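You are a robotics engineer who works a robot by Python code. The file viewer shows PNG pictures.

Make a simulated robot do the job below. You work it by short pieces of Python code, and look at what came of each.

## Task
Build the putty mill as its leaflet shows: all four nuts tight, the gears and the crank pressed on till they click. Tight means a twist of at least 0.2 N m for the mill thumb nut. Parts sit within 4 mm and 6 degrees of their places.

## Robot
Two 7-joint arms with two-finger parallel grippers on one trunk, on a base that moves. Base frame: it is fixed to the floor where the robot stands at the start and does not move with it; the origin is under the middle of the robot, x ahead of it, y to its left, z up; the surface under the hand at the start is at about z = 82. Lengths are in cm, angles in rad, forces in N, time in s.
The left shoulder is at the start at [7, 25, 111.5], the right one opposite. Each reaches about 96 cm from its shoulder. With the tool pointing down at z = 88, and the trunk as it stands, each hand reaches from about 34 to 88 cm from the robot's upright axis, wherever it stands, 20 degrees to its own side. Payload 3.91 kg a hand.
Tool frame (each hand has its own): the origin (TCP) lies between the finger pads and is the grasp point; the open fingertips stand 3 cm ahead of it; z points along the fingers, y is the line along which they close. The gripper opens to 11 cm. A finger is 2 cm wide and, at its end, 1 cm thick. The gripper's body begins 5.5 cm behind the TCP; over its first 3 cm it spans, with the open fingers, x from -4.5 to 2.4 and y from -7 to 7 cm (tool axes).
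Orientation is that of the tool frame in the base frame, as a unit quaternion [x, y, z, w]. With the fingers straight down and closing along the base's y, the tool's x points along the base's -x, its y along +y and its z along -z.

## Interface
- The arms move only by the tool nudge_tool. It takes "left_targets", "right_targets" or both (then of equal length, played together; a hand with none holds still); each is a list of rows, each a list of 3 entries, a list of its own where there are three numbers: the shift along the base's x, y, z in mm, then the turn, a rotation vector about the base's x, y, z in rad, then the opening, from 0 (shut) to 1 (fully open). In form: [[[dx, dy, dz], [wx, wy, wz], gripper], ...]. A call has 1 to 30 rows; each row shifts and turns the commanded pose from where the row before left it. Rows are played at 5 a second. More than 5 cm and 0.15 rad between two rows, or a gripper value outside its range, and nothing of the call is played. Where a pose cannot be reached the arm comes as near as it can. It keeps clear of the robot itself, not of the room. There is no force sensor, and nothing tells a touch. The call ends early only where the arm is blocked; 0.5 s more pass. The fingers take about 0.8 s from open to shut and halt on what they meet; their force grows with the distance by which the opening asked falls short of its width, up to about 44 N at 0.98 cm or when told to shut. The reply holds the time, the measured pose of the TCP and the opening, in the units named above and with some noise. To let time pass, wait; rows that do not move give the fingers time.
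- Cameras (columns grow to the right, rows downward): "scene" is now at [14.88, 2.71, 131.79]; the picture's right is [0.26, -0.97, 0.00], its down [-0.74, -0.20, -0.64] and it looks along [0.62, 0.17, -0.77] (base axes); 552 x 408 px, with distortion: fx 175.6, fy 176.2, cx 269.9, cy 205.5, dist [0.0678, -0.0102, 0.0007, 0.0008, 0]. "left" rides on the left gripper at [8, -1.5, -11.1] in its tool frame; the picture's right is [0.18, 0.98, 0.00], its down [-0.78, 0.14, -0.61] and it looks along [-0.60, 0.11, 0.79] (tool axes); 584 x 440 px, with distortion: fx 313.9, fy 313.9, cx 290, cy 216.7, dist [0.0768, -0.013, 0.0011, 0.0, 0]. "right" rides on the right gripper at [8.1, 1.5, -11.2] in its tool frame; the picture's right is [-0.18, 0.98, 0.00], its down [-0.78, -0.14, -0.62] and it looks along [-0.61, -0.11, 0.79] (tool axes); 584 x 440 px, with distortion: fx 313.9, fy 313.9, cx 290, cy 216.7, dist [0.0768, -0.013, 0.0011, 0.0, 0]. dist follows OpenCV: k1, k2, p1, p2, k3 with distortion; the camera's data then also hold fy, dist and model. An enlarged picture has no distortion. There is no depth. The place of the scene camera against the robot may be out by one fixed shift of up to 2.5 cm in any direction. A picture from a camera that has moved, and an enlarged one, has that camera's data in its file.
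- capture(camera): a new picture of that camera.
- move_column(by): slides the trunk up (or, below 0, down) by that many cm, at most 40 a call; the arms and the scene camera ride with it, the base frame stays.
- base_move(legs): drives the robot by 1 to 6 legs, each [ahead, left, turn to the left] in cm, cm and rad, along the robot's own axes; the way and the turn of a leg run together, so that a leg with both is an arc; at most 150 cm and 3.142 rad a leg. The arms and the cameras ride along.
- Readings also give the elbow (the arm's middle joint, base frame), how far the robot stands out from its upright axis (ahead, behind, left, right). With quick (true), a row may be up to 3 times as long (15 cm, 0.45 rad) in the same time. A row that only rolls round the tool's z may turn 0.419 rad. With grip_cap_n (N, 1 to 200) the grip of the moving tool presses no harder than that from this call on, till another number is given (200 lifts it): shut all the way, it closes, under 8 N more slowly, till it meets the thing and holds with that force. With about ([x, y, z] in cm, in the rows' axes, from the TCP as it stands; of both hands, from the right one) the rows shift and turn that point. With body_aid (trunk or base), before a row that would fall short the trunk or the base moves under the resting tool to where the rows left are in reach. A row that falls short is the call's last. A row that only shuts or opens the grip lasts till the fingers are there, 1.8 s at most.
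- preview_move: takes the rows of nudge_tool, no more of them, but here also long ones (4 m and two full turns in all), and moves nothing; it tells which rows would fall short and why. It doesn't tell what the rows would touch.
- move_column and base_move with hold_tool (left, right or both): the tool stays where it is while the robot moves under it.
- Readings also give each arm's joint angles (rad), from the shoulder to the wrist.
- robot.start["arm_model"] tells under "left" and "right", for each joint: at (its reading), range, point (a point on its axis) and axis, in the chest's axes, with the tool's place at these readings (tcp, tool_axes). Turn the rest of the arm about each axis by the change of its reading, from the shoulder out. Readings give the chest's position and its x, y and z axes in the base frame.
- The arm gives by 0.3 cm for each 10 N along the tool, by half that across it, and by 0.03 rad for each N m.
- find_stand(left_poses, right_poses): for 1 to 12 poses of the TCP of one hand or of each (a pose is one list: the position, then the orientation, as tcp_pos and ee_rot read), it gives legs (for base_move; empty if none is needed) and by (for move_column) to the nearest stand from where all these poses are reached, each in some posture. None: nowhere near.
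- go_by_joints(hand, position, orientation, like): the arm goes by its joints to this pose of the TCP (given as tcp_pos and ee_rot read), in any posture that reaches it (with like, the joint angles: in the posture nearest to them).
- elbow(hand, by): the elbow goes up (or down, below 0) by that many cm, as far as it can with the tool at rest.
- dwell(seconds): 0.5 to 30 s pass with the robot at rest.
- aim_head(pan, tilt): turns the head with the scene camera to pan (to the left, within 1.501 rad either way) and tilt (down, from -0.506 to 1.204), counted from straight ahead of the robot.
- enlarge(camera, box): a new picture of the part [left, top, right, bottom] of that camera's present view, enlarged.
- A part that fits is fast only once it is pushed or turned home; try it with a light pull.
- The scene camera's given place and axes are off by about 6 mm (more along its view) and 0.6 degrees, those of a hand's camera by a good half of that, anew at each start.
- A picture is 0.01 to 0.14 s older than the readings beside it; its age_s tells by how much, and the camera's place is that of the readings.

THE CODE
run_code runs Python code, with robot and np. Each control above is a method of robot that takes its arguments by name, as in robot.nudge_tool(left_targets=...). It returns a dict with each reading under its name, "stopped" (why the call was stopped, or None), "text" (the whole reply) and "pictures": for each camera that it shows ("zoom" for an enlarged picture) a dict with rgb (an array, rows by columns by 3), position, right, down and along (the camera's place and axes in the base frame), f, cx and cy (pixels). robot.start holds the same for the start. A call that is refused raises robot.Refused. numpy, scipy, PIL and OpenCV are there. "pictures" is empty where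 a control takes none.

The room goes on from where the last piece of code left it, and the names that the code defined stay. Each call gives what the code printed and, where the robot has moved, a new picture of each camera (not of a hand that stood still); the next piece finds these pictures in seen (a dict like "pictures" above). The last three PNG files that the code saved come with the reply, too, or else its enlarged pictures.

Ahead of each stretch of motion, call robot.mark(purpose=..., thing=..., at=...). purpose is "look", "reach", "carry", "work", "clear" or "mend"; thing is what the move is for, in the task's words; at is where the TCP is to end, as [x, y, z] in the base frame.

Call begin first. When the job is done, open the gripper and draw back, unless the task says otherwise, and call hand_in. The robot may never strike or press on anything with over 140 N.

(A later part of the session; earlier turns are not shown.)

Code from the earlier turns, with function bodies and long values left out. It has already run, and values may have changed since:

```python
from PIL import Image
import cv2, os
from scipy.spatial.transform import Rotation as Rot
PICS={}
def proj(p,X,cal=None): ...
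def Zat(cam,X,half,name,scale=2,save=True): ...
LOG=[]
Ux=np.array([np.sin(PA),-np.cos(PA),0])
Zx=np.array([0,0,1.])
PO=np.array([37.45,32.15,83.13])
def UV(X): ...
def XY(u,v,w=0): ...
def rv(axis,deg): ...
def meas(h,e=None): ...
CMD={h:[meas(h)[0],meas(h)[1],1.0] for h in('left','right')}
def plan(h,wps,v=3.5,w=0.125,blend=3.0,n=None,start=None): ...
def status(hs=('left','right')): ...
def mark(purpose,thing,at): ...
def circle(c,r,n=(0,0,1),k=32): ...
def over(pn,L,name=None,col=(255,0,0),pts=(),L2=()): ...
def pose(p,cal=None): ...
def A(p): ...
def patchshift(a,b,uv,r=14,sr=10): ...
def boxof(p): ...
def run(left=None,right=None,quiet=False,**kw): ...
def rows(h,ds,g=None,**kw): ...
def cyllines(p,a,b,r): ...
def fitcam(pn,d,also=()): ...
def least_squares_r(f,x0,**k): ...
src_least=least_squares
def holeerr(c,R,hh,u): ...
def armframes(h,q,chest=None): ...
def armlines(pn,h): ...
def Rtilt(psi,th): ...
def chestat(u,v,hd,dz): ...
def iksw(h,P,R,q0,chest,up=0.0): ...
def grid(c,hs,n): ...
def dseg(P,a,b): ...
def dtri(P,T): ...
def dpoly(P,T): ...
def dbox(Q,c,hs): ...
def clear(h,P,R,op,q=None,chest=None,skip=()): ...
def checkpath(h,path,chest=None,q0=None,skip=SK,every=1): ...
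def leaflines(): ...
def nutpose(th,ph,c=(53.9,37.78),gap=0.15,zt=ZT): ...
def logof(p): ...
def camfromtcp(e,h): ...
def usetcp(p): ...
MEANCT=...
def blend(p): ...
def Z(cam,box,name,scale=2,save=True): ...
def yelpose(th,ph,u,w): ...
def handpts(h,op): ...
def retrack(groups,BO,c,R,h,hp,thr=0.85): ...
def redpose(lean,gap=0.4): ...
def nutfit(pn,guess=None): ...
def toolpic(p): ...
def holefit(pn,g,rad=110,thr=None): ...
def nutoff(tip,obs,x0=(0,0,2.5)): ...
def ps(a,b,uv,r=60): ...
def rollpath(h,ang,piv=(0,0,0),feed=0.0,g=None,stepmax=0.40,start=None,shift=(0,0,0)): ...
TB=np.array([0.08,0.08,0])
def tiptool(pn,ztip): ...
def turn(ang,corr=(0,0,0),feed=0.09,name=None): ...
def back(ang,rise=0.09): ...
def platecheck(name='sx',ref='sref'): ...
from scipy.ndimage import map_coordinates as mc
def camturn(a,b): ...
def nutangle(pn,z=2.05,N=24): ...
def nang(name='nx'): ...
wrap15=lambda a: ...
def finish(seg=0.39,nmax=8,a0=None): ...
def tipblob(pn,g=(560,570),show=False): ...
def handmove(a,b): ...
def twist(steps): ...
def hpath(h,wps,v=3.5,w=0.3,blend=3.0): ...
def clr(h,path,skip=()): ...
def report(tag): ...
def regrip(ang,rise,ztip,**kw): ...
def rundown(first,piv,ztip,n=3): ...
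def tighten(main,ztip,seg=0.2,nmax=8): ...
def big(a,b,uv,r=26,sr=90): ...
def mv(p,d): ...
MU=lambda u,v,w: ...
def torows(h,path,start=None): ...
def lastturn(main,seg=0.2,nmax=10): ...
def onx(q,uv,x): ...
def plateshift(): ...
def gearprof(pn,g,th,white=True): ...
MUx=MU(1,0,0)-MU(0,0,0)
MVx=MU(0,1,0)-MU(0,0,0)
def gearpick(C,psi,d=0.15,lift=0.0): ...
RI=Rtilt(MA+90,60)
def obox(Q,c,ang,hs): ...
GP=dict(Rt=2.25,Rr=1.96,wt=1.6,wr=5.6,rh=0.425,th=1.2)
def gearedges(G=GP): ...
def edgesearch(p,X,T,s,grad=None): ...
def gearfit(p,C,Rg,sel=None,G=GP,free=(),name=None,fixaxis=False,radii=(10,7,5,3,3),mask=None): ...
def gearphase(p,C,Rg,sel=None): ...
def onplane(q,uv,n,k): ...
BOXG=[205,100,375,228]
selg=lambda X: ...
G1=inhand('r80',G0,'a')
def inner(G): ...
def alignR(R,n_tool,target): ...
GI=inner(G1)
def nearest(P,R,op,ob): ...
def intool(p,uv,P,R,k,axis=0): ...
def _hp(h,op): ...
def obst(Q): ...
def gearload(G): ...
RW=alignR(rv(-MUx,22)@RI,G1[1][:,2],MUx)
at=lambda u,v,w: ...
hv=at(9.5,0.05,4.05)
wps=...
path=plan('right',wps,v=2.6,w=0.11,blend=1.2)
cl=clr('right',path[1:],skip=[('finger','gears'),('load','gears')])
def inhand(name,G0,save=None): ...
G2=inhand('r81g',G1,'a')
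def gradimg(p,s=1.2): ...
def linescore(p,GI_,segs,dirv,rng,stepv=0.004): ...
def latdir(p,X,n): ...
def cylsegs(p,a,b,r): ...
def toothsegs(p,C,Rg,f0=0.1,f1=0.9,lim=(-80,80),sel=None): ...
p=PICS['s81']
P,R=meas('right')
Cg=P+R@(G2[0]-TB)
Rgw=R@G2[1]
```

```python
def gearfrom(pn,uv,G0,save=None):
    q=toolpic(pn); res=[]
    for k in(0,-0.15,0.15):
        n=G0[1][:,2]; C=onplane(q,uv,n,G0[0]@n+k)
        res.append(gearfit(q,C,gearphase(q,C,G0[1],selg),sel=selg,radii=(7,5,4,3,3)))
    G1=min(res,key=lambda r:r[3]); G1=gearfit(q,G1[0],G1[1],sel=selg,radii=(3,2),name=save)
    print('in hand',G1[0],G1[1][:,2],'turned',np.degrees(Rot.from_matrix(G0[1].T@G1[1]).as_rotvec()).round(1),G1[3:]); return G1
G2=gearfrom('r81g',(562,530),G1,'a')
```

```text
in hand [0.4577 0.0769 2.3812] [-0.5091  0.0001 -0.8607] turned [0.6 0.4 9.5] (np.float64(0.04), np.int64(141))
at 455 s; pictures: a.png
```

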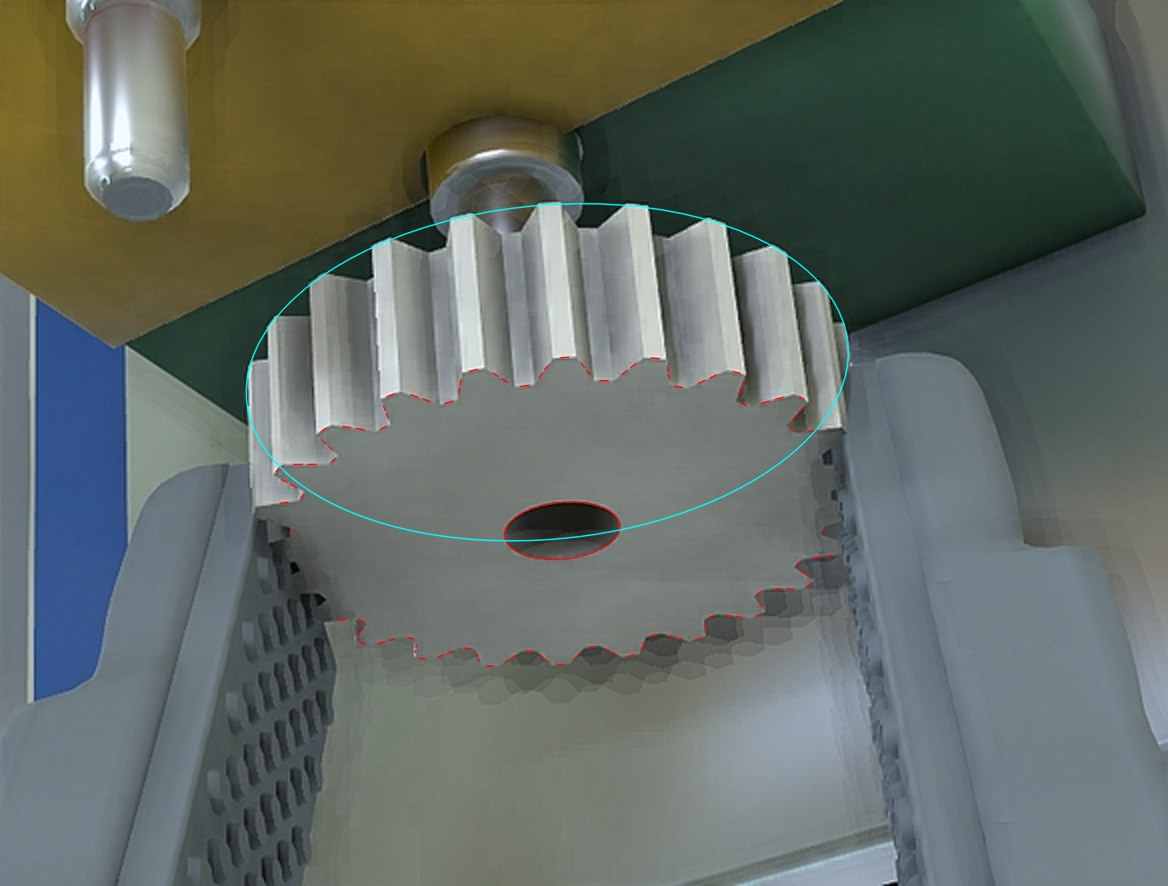

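```python
def circlefit(p,c0,n,r,sel=None,radii=(14,8,4,3)):
    """shift of a circle across the line of sight, by its edges"""
    im=cv2.GaussianBlur(p['rgb'].astype(np.float32),(0,0),1.2); a=np.radians(np.arange(0,360,6.)); l=latdir(p,c0,n); m=np.cross(n,l); c=np.array(c0,float)
    E=np.outer(np.cos(a),l)+np.outer(np.sin(a),m); T=-np.outer(np.sin(a),l)+np.outer(np.cos(a),m); k0=np.ones(len(a),bool) if sel is None else sel(E)
    for s in radii:
        e,nn,g=edgesearch(p,c+r*E,T,s,im); k=k0&(g>0.6)
        x=src_least(lambda x:((proj(p,c+x[0]*l+x[1]*n+r*E[k])-e[k])*nn[k]).sum(1),np.zeros(2),loss='soft_l1',f_scale=0.7); c=c+x.x[0]*l+x.x[1]*n
    return c,np.median(np.abs(x.fun))
def worldpic(pn,P,R):
    p=PICS[pn]; q={k:v for k,v in p.items() if k!='adj'}; t0,R0=MEANCT[p['cam']]; q['position']=P+R@(t0-TB); q['right'],q['down'],q['along']=(R@R0).T; return q
P,R=meas('right'); Cg=P+R@(G2[0]-TB); Rgw=R@G2[1]; Ci=Cg-1.18*Rgw[:,2]
print('gear axis in mill frame',Rgw[:,2]@MVx,Rgw[2,2],'inner',UV(Ci))
# hand camera
q=worldpic('r81g',P,R); PICS['_q']=q; S0=onplane(q,(507,202),MUx,MU(7.6,0,0)@MUx); print('shoulder guess',UV(S0))
v=pose(q)[1]-S0; v-=MUx*(v@MUx); v/=np.linalg.norm(v)
S1,res=circlefit(q,S0,MUx,0.6,sel=lambda E:E@v>-0.35); print(UV(S1),res)
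over('_q',cyllines(q,S1-0.4*MUx,S1,0.6)+cyllines(q,S1,S1+1.2*MUx,0.4),'a',L2=[circle(Ci,0.42,Rgw[:,2])])
lr=latdir(q,S1+1.2*MUx,MUx); dr=(Ci-S1)@lr; print('hand cam: lateral',dr,'dir',lr@MVx,lr[2])
# scene camera
p=PICS['s81']; gi=gradimg(p); ls=latdir(p,MU(8.6,0.05,3.85),MUx)
s_sh=linescore(p,gi,cylsegs(p,MU(7.8,0.05,3.85),MU(8.55,0.05,3.85),0.4),ls,0.2); Cs=Cg-0.05*MUx
s_g=linescore(p,gi,toothsegs(p,Cs,Rgw,0.25,0.9,(-15,70))+toothsegs(p,Cs,Rgw,0.8,0.95,(-92,-15)),ls,0.25); print(s_sh,s_g)
ds=(Cs-1.18*Rgw[:,2]+s_g[0]*ls-MU(8.6,0.05,3.85)-s_sh[0]*ls)@ls; print('scene: lateral',ds)
print('gear off the shaft (V,w)',np.linalg.solve([[lr@MVx,lr[2]],[ls@MVx,ls[2]]],[dr,ds]))
over('s81',cyllines(p,MU(7.6,0.05,3.85)+s_sh[0]*ls,MU(8.75,0.05,3.85)+s_sh[0]*ls,0.4),'b',L2=[np.array(s) for s in toothsegs(p,Cs+s_g[0]*ls,Rgw,0,1,(-95,95))])
```

```text
gear axis in mill frame -0.008625246495138662 -0.00622273617270223 inner [ 7.9  -0.04  3.97]
shoulder guess [ 6.15 -0.19  4.08]
[ 6.13 -0.2   4.09] 0.8981982697963632
hand cam: lateral 0.18598749921423124 dir 0.8713100615420769 -0.4907328974661792
(np.float64(0.01600000000000018), np.float64(3.3157546446937145)) (np.float64(-0.029999999999999805), np.float64(2.0740330486609326))
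scene: lateral 0.0006209873881115381
gear off the shaft (V,w) [ 0.1127 -0.179 ]
at 455 s; pictures: a.png, b.png
```

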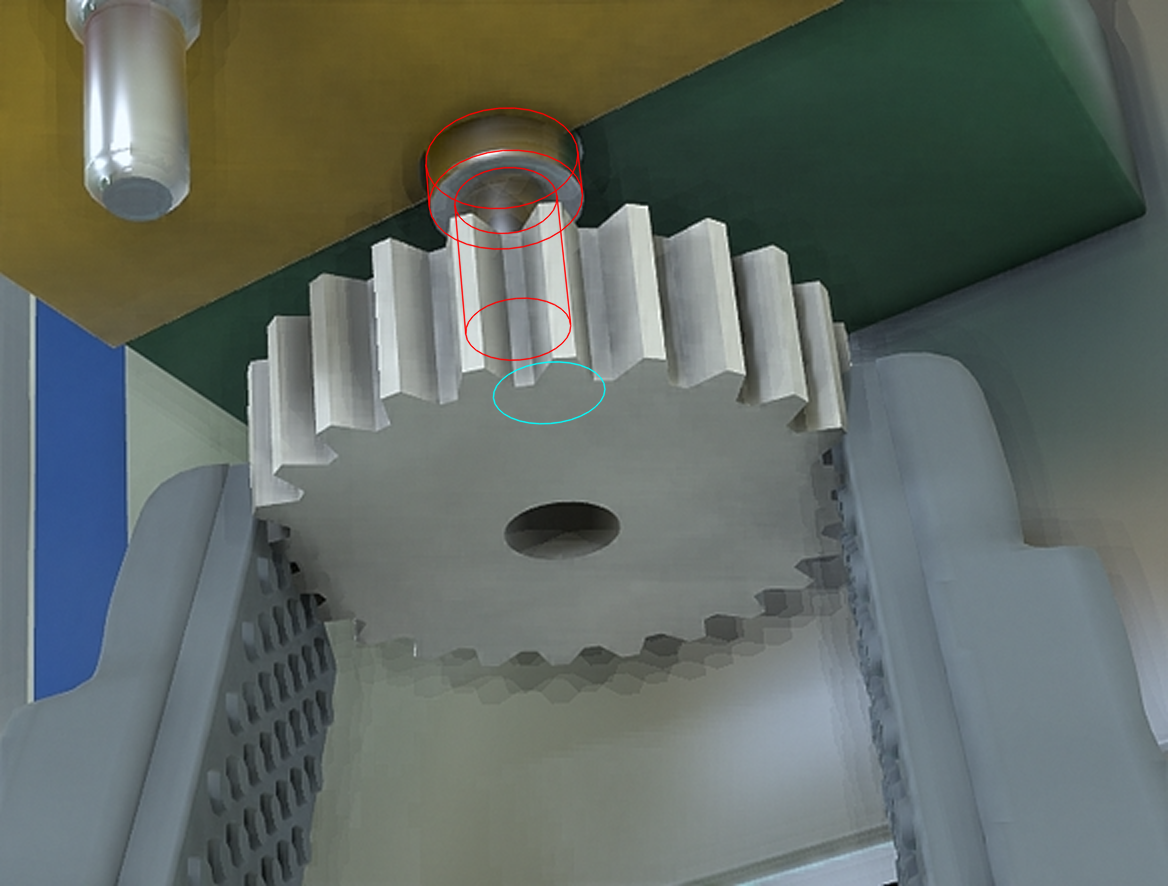

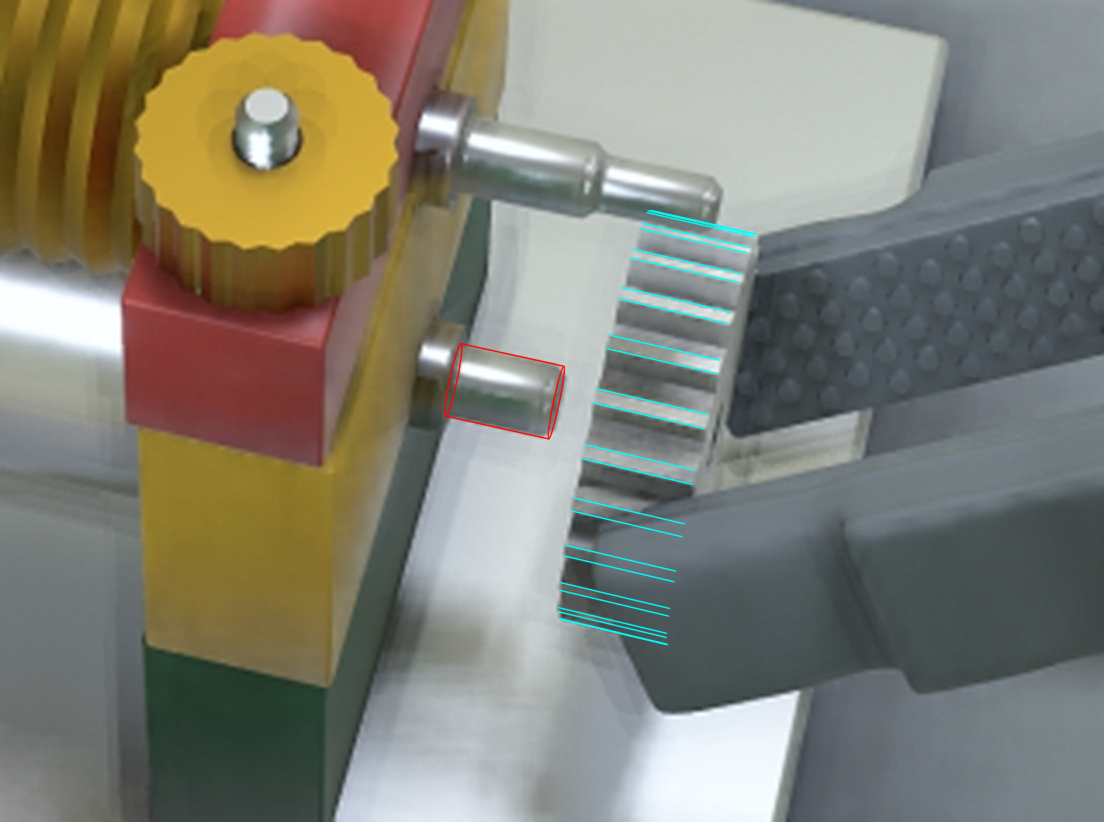

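```python
def gearoff(G0,shw,tag,ush=7.6,seat=(7.8,8.5),Sg=None,cz=None,show=True,toothlim=((-15,70),(-92,-15))):
    G=inhand(tag+'g',G0); P,R=meas('right'); Cg=P+R@(G[0]-TB); Rgw=R@G[1]; Ci=Cg-1.18*Rgw[:,2]
    q=worldpic(tag+'g',P,R); PICS['_q']=q; S0=Sg
    v=pose(q)[1]-S0; v-=MUx*(v@MUx); v/=np.linalg.norm(v)
    S1,res=circlefit(q,S0,MUx,0.6,sel=lambda E:E@v>-0.35,radii=(22,14,8,4,3)); lr=latdir(q,S1+1.2*MUx,MUx); dr=(Ci-S1)@lr
    if show: over('_q',cyllines(q,S1-0.4*MUx,S1,0.6)+cyllines(q,S1,S1+1.2*MUx,0.4),'a',L2=[circle(Ci,0.42,Rgw[:,2])])
    p=A(Zat('scene',MU(8.8,0,shw) if cz is None else cz,6,tag+'s',save=False)); gi=gradimg(p); ls=latdir(p,MU(8.6,0.05,shw),MUx)
    s_sh=linescore(p,gi,cylsegs(p,MU(seat[0],0.05,shw),MU(seat[1],0.05,shw),0.4),ls,0.2)
    s_g=linescore(p,gi,toothsegs(p,Cg,Rgw,0.25,0.85,toothlim[0])+toothsegs(p,Cg,Rgw,0.8,0.92,toothlim[1]),ls,0.25)
    ds=(Ci+s_g[0]*ls-MU(8.6,0.05,shw)-s_sh[0]*ls)@ls; o=np.linalg.solve([[lr@MVx,lr[2]],[ls@MVx,ls[2]]],[dr,ds])
    print('axis tilt',(Rgw[:,2]@MVx).round(3),Rgw[2,2].round(3),'lateral',round(dr,3),round(ds,3),'scores',round(res,2),np.round(s_sh,2),np.round(s_g,2),'OFF (V,w)',o,'to shoulder',((Ci-S1)@MUx).round(2))
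    if show: over(tag+'s',cyllines(p,MU(7.6,0.05,shw)+s_sh[0]*ls,MU(8.75,0.05,shw)+s_sh[0]*ls,0.4),'b',L2=[np.array(s) for s in toothsegs(p,Cg+s_g[0]*ls,Rgw,0,1,(-95,95))])
    return G,o,S1
d=-0.11*MVx+0.18*Zx-0.22*MUx
mark('carry','white gear',CMD['right'][0]+d-1.4*MUx)
rows('right',[0.6*d,0.4*d])
G3,o,S1=gearoff(G2,3.85,'g82',Sg=S1)
```

```text
right t 455.7 P [41.64 21.85 87.97] UV [11.12  0.1   4.84] head 78.7 err [ 0.   -0.14 -0.07] [-0.003  0.001  0.001] w 4.05 q [1.384, 0.625, -1.765, 2.039, -1.08, 0.421, -0.442] elb [58.3, -27.56, 104.92]
in hand [0.4611 0.0771 2.3757] [-0.5096  0.0005 -0.8604] turned [ 0.  0. -0.] (np.float64(0.03), np.int64(141)) w 4.05
axis tilt -0.009 -0.007 lateral 0.063 -0.028 scores 1.01 [0.01 3.62] [0.05 2.02] OFF (V,w) [ 0.0223 -0.0894] to shoulder 1.42
at 456 s; pictures: scene, a.png, b.png
```

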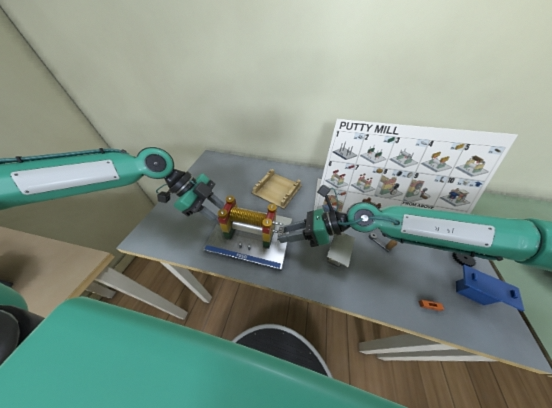

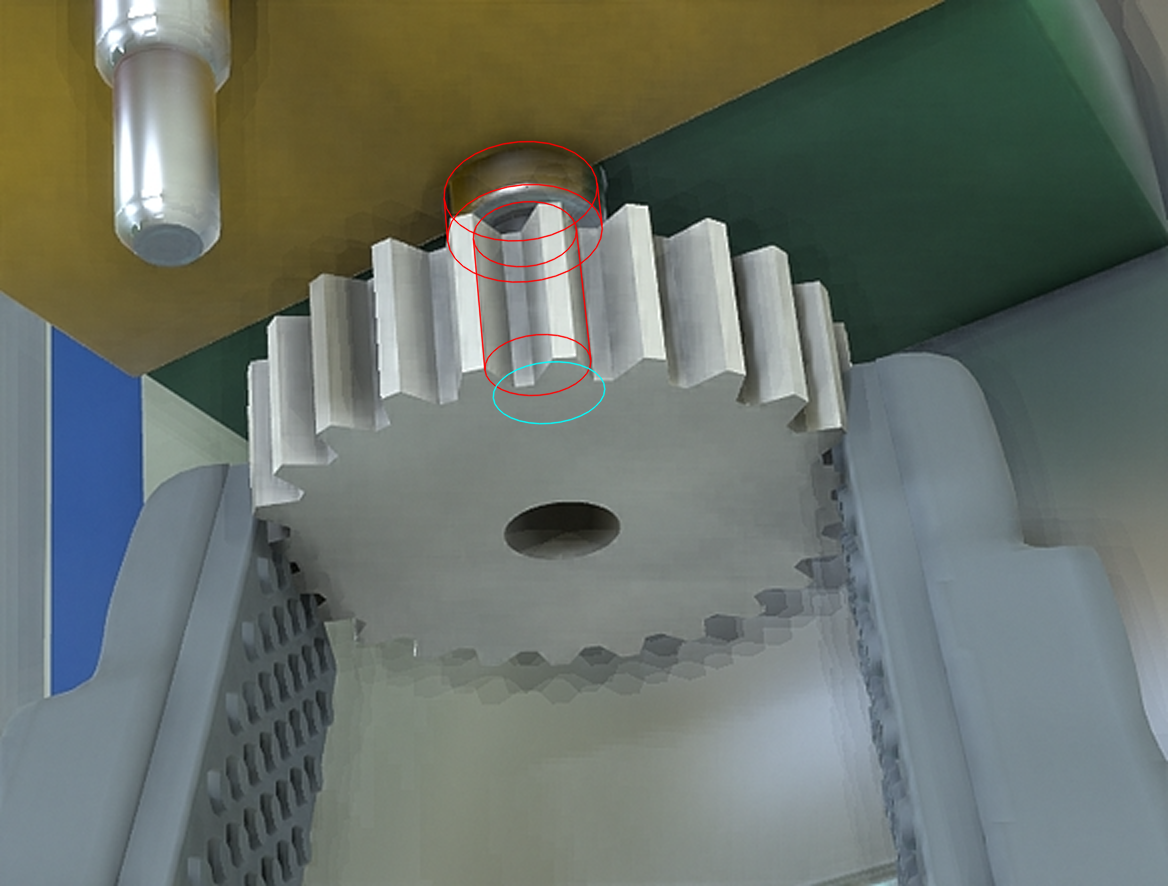

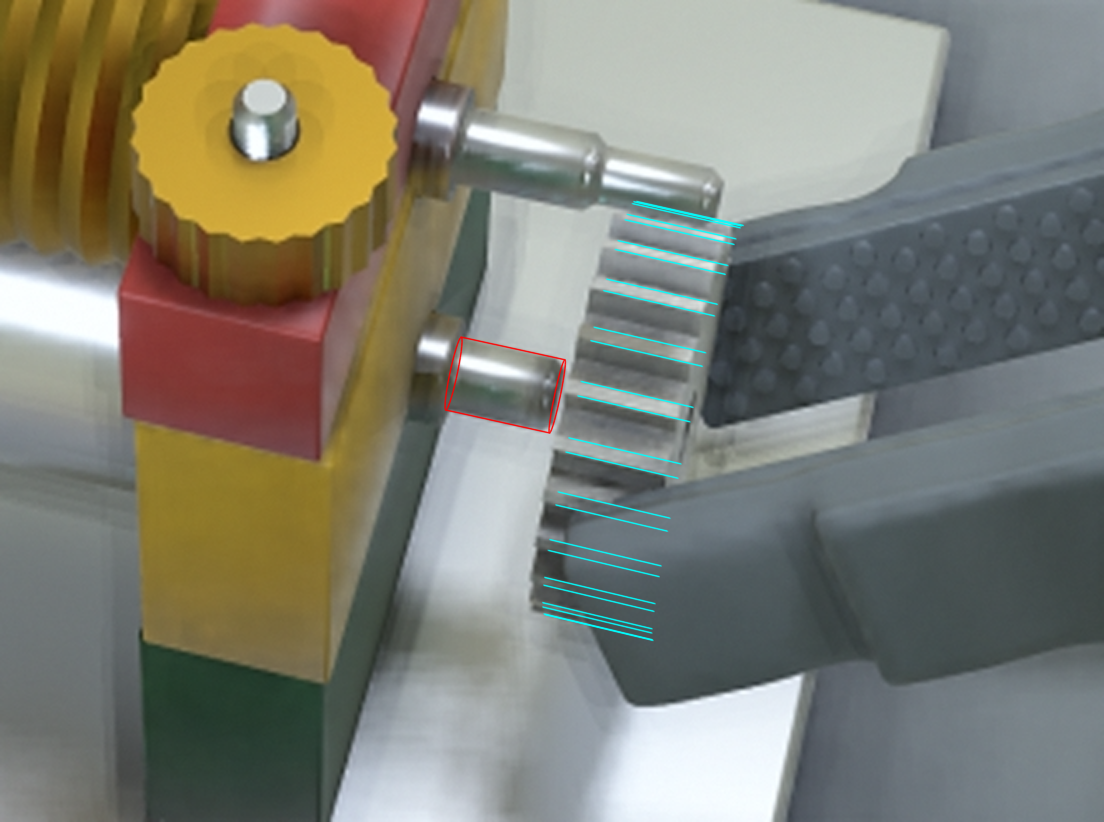

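```python
Z('left',[215,120,365,260],'l82',save=False)
mark('carry','white gear',CMD['right'][0]-1.4*MUx)
rows('right',[0.08*Zx-0.015*MVx-0.05*MUx,-0.15*MUx,-0.2*MUx,-0.2*MUx])
G4=inhand('g83',G3,'a'); Z('scene',PICS['g82s']['box'],'s83')
```

```text
right t 456.7 P [41.42 22.52 88.12] UV [10.42  0.15  4.99] head 78.9 err [ 0.02 -0.02 -0.  ] [-0.005  0.001  0.003] w 4.05 q [1.391, 0.609, -1.77, 2.035, -1.087, 0.41, -0.426] elb [58.39, -26.88, 105.29]
in hand [0.4587 0.0769 2.3795] [-0.5089  0.0002 -0.8609] turned [-0.  -0.1  0. ] (np.float64(0.03), np.int64(140)) w 4.05
at 457 s; pictures: scene, right, a.png, s83.png
```

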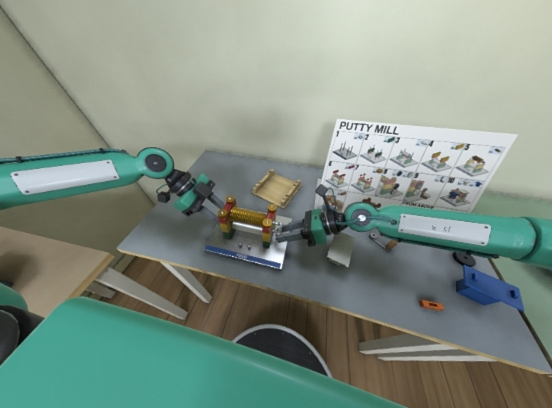

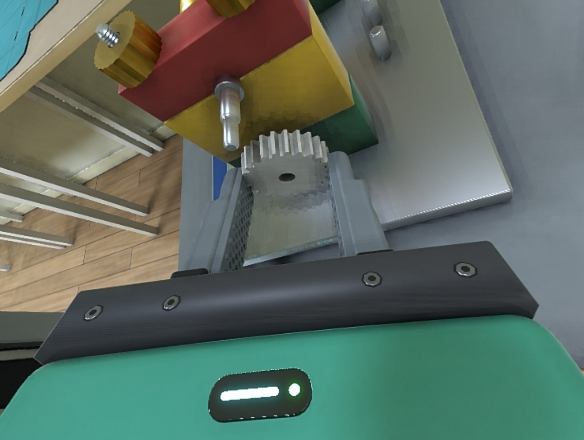

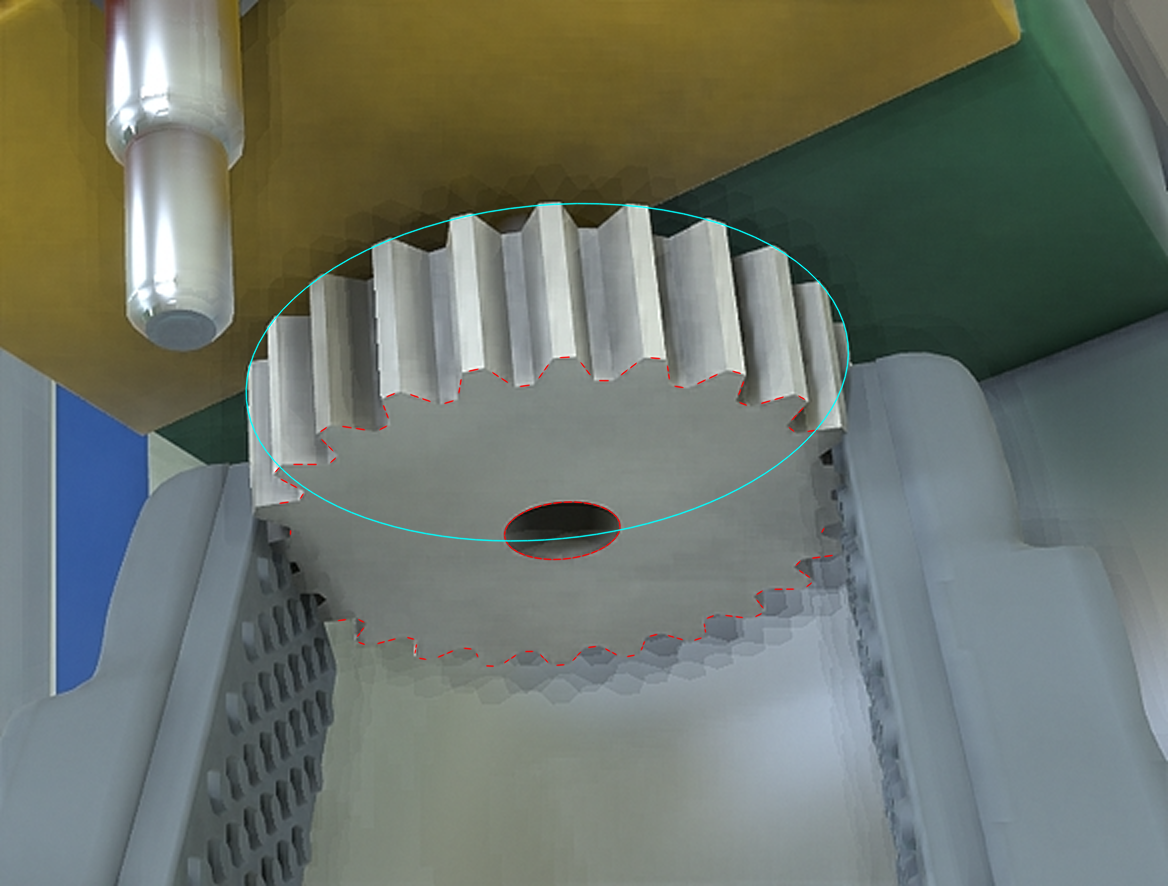

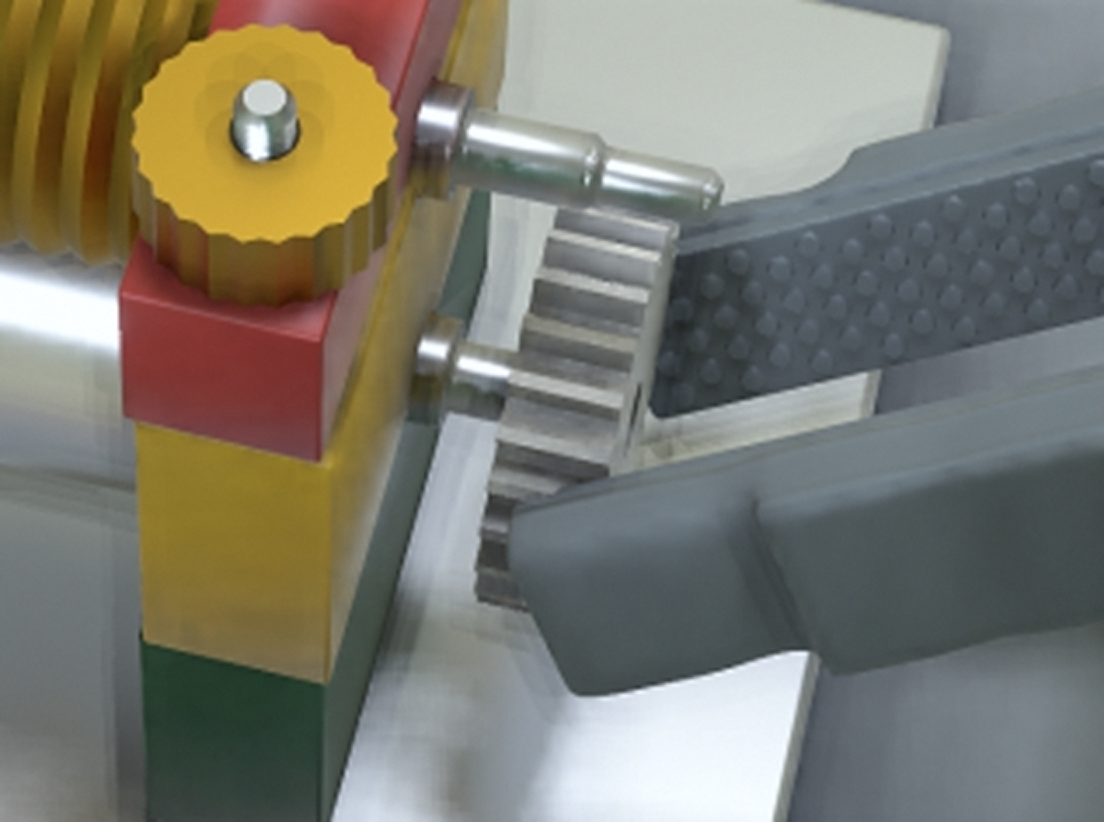

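```python
def presslog(tag,box=None,pts=None):
    Z('scene',box or PICS['g82s']['box'],tag); P,R=meas('right'); Pl,_=meas('left')
    print(tag,'right err U %.2f V %.2f w %.2f'%((P-CMD['right'][0])@MUx,(P-CMD['right'][0])@MVx,(P-CMD['right'][0])[2]),'left err U %.2f'%((Pl-CMD['left'][0])@MUx),'w',LOG[-1]['right_gripper_width'])
mark('work','white gear',CMD['right'][0]-0.8*MUx)
rows('right',[-0.2*MUx,-0.2*MUx,-0.2*MUx,-0.15*MUx],grip_cap_n=32,quiet=True)
presslog('s84'); G5=inhand('g84',G4,'a')
```

```text
s84 right err U 0.08 V -0.03 w 0.10 left err U -0.08 w 4.04
in hand [0.4647 0.078  2.3691] [-0.5094 -0.0002 -0.8605] turned [0. 0. 0.] (np.float64(0.11), np.int64(141)) w 4.04
at 458 s; pictures: scene, right, s84.png, a.png
```

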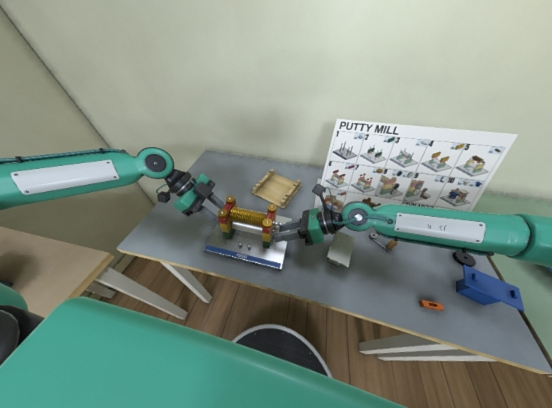

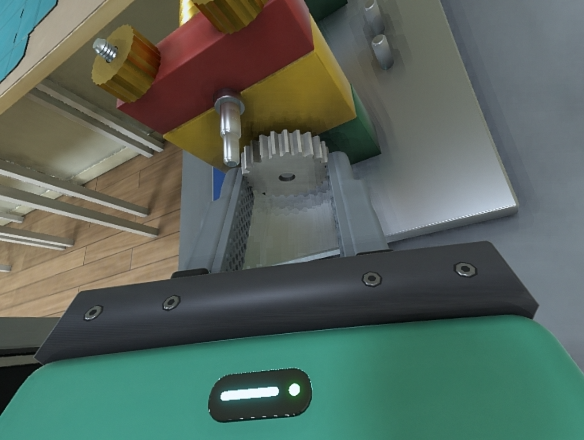

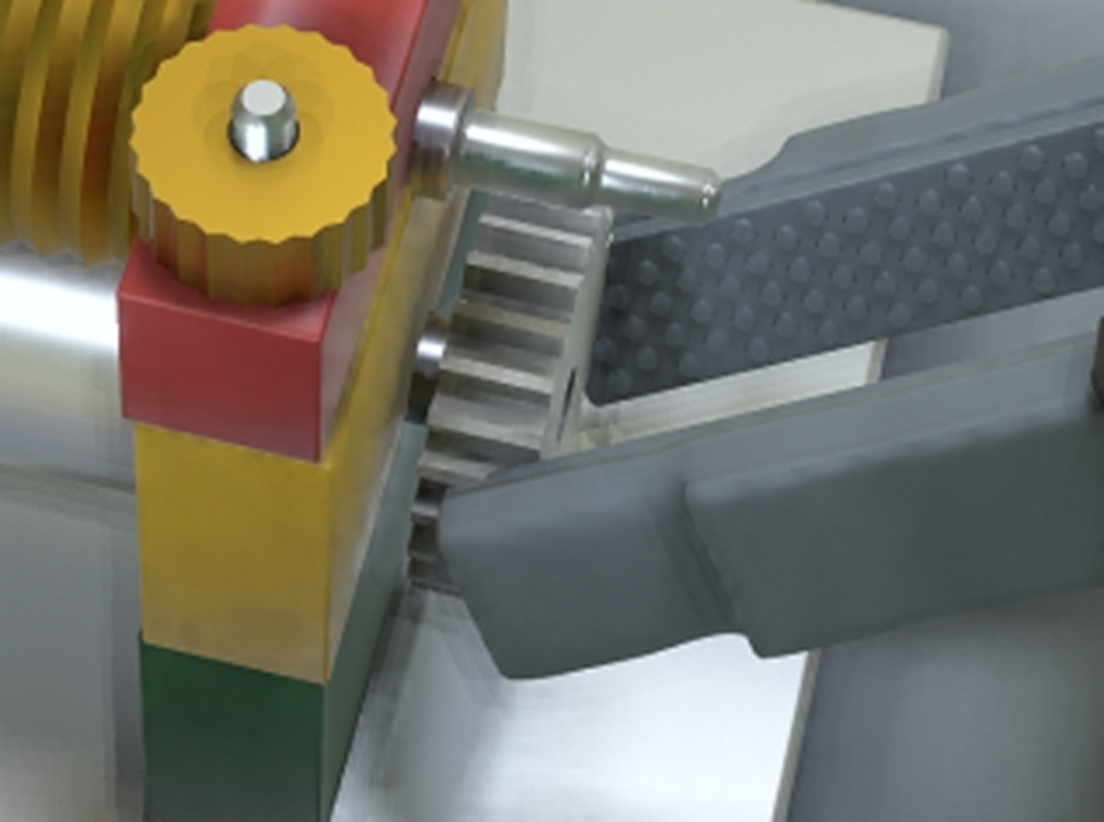

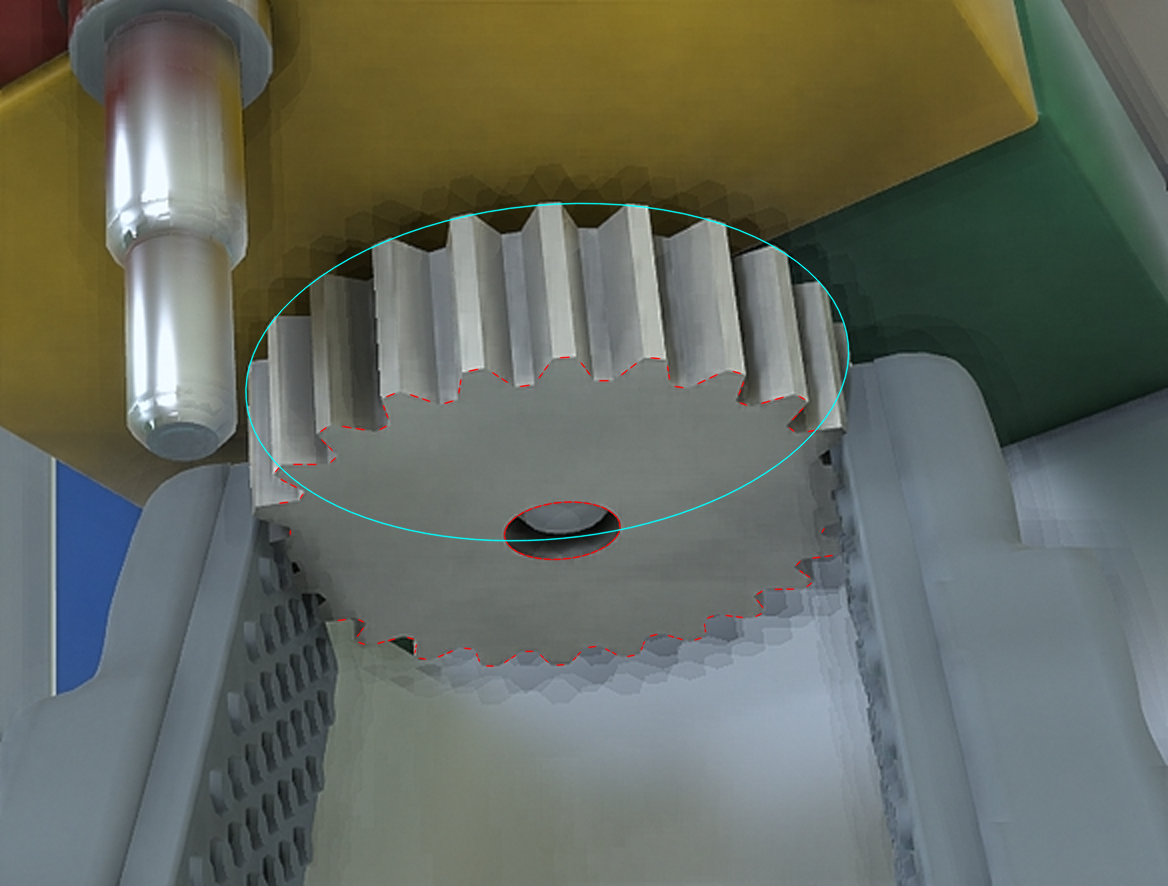

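```python
BOXH=[262,155,312,195]
def sheet(tag):
    a=Z('right',BOXH,tag+'h',save=False)['rgb']; b=Z('scene',PICS['g82s']['box'],tag+'s',save=False)['rgb']; c_=Z('left',[215,120,365,260],tag+'l',save=False)['rgb']
    return np.concatenate([a[200:700,330:830],b[130:630,230:730],c_[130:630+0,330:830]],1)
ims=[sheet('p0')]
mark('work','white gear',CMD['right'][0]-0.7*MUx)
for i in range(2):
    rows('right',[-0.17*MUx,-0.18*MUx],quiet=True); presslog('s85'); ims.append(sheet('p%d'%(i+1)))
    print('  mill shift px',patchshift(PICS['p0s'],PICS['p%ds'%(i+1)],(265,130),60,60))
Image.fromarray(np.concatenate(ims,0)).save('a.png')
```

```text
s85 right err U 0.12 V -0.12 w 0.03 left err U -0.08 w 4.04
  mill shift px (array([-0.88,  0.29], dtype=float32), 0.99)
s85 right err U 0.46 V -0.12 w 0.06 left err U -0.08 w 4.04
  mill shift px (array([-6.47, -0.36], dtype=float32), 0.99)
at 459 s; pictures: scene, right, s85.png, a.png
```

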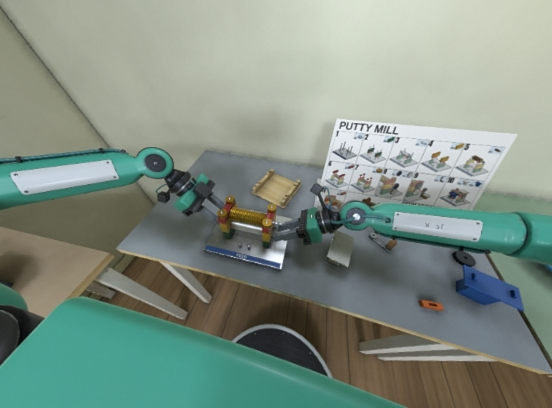

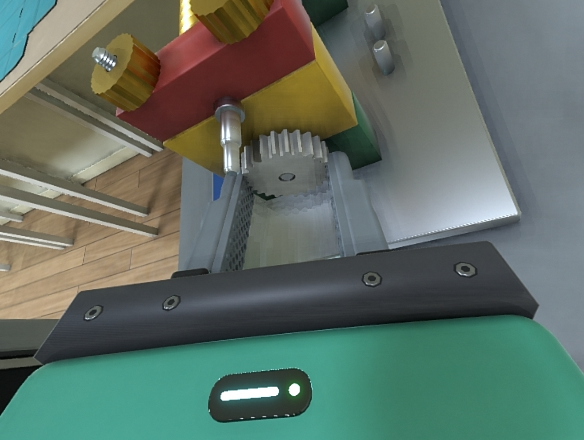

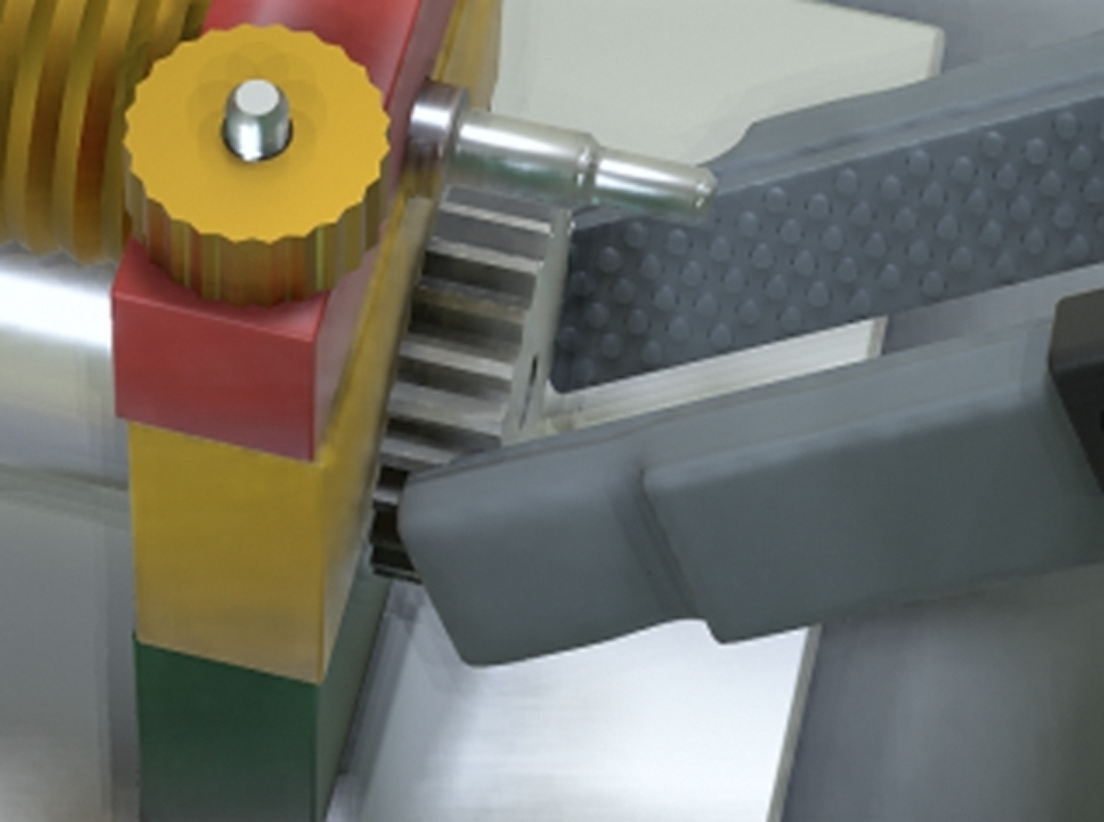

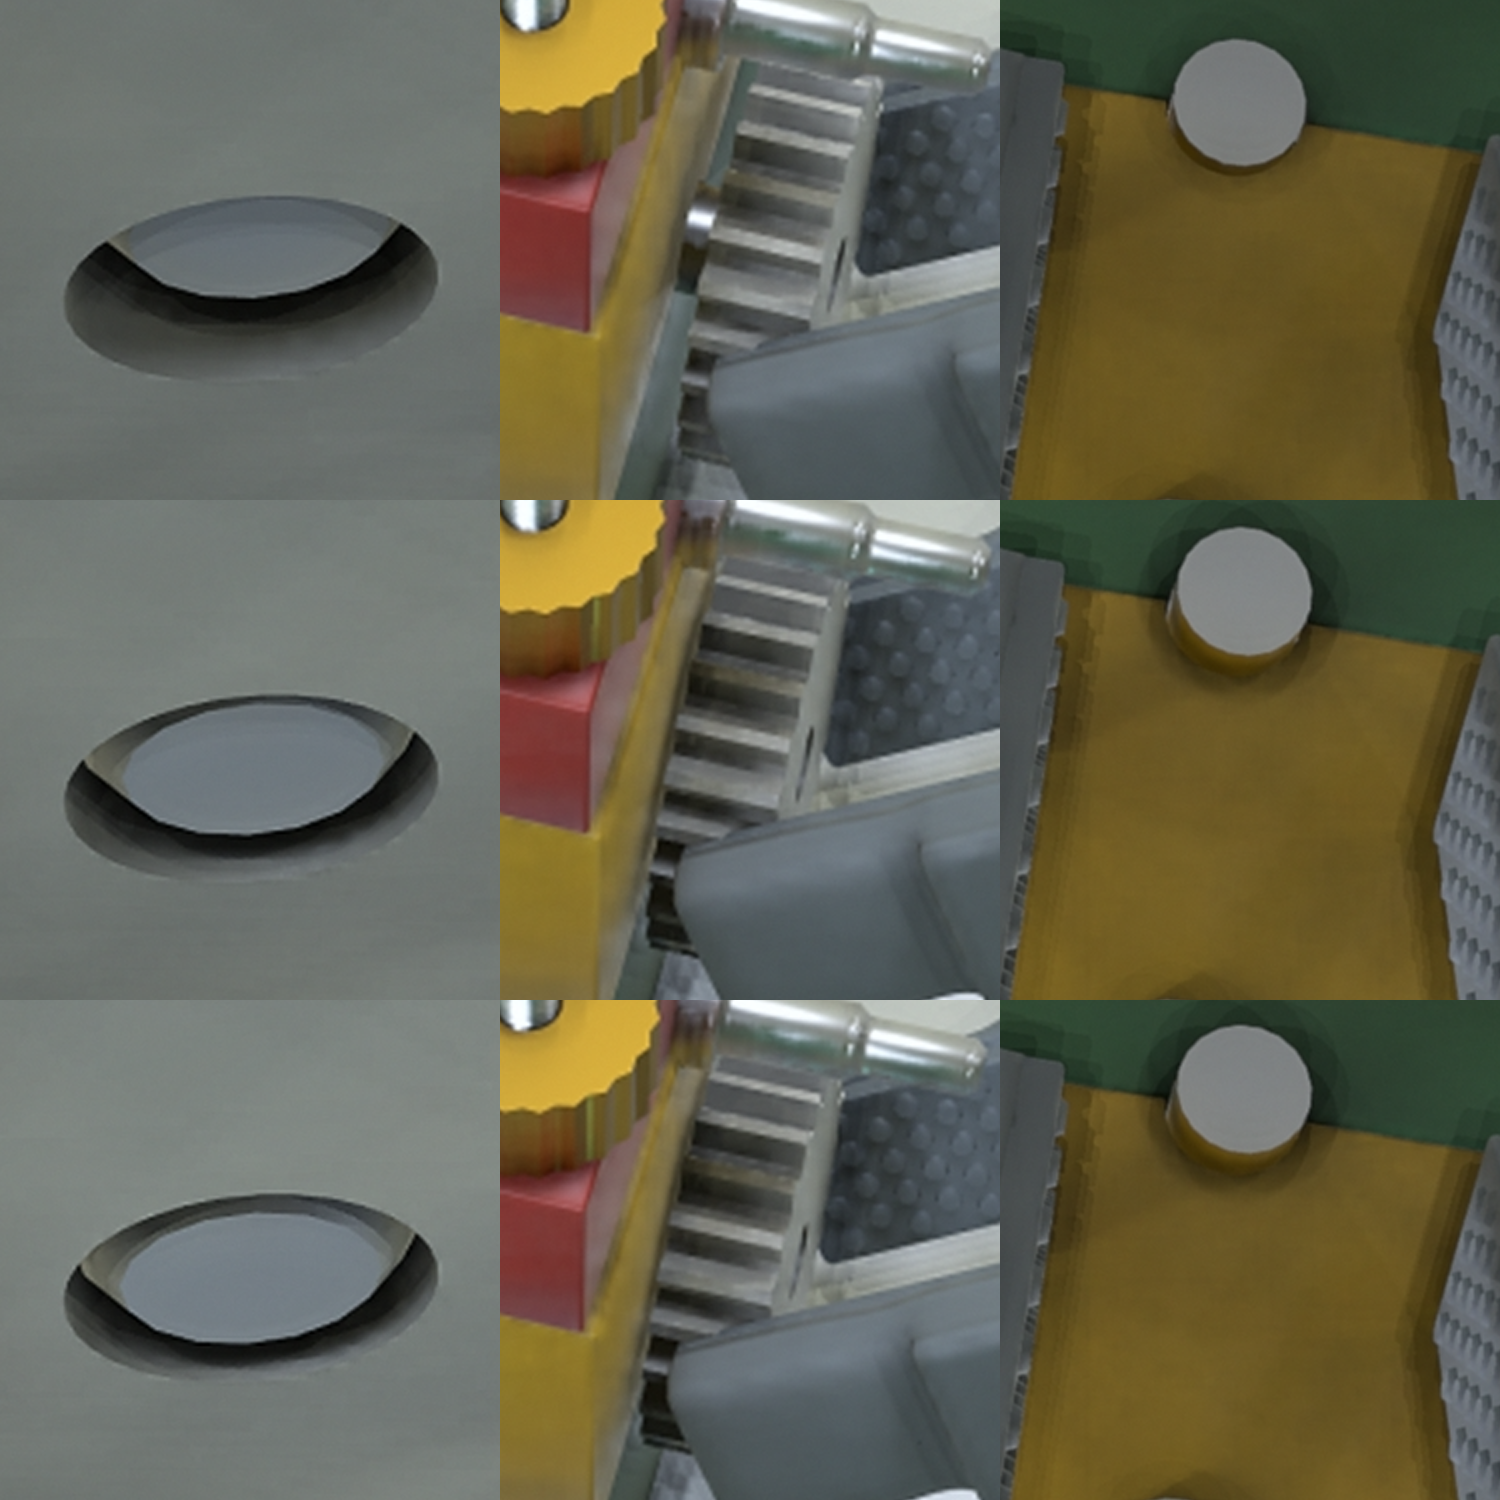

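```python
import inspect
from PIL import Image
status()
s0=sheet('k0'); Image.fromarray(s0).save('k0.png')
p=robot.capture(camera='scene')['pictures']['scene']; Image.fromarray(p['rgb']).resize((1104,816)).save('sc.png')
print(CMD['right'][2],CMD['left'][2])
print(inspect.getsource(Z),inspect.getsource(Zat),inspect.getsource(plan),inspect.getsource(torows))
```

```text
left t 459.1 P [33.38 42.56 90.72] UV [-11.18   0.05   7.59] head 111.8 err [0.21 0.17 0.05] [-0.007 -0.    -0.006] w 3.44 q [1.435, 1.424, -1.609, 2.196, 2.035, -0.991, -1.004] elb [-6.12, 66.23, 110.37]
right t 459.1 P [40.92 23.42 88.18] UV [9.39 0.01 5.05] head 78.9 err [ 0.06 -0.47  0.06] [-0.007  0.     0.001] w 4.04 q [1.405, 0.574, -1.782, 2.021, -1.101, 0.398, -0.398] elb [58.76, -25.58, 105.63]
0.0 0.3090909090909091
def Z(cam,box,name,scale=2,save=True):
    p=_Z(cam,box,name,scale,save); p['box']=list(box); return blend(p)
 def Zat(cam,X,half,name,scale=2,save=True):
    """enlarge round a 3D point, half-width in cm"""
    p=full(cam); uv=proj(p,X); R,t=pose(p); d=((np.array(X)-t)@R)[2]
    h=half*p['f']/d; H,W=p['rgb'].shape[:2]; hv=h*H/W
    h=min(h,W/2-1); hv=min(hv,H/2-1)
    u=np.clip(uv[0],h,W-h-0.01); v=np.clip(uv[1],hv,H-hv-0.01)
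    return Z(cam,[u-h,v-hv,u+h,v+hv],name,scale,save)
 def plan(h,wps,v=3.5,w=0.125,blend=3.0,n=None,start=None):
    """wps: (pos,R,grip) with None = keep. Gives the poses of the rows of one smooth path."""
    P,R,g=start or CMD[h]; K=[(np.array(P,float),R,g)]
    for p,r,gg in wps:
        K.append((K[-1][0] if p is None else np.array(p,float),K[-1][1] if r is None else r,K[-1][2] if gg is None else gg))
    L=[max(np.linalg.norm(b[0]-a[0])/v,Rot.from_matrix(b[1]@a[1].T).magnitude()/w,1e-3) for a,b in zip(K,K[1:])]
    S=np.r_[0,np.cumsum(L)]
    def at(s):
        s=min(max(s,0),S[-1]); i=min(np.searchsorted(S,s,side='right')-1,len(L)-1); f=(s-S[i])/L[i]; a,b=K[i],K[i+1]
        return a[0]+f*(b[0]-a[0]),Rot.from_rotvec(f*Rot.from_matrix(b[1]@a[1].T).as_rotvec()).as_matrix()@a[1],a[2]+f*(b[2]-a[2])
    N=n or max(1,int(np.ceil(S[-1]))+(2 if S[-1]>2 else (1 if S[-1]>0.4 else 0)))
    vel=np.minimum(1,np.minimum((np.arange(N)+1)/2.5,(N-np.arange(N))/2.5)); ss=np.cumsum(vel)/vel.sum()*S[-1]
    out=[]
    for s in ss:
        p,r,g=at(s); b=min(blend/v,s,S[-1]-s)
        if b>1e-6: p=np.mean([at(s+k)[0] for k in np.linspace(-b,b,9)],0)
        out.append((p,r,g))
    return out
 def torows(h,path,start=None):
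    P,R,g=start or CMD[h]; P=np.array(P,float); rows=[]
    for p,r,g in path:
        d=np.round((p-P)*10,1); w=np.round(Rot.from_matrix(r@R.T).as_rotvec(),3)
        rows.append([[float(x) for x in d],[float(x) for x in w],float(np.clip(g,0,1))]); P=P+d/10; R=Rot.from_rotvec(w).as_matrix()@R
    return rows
at 459 s; pictures: k0.png, sc.png
```

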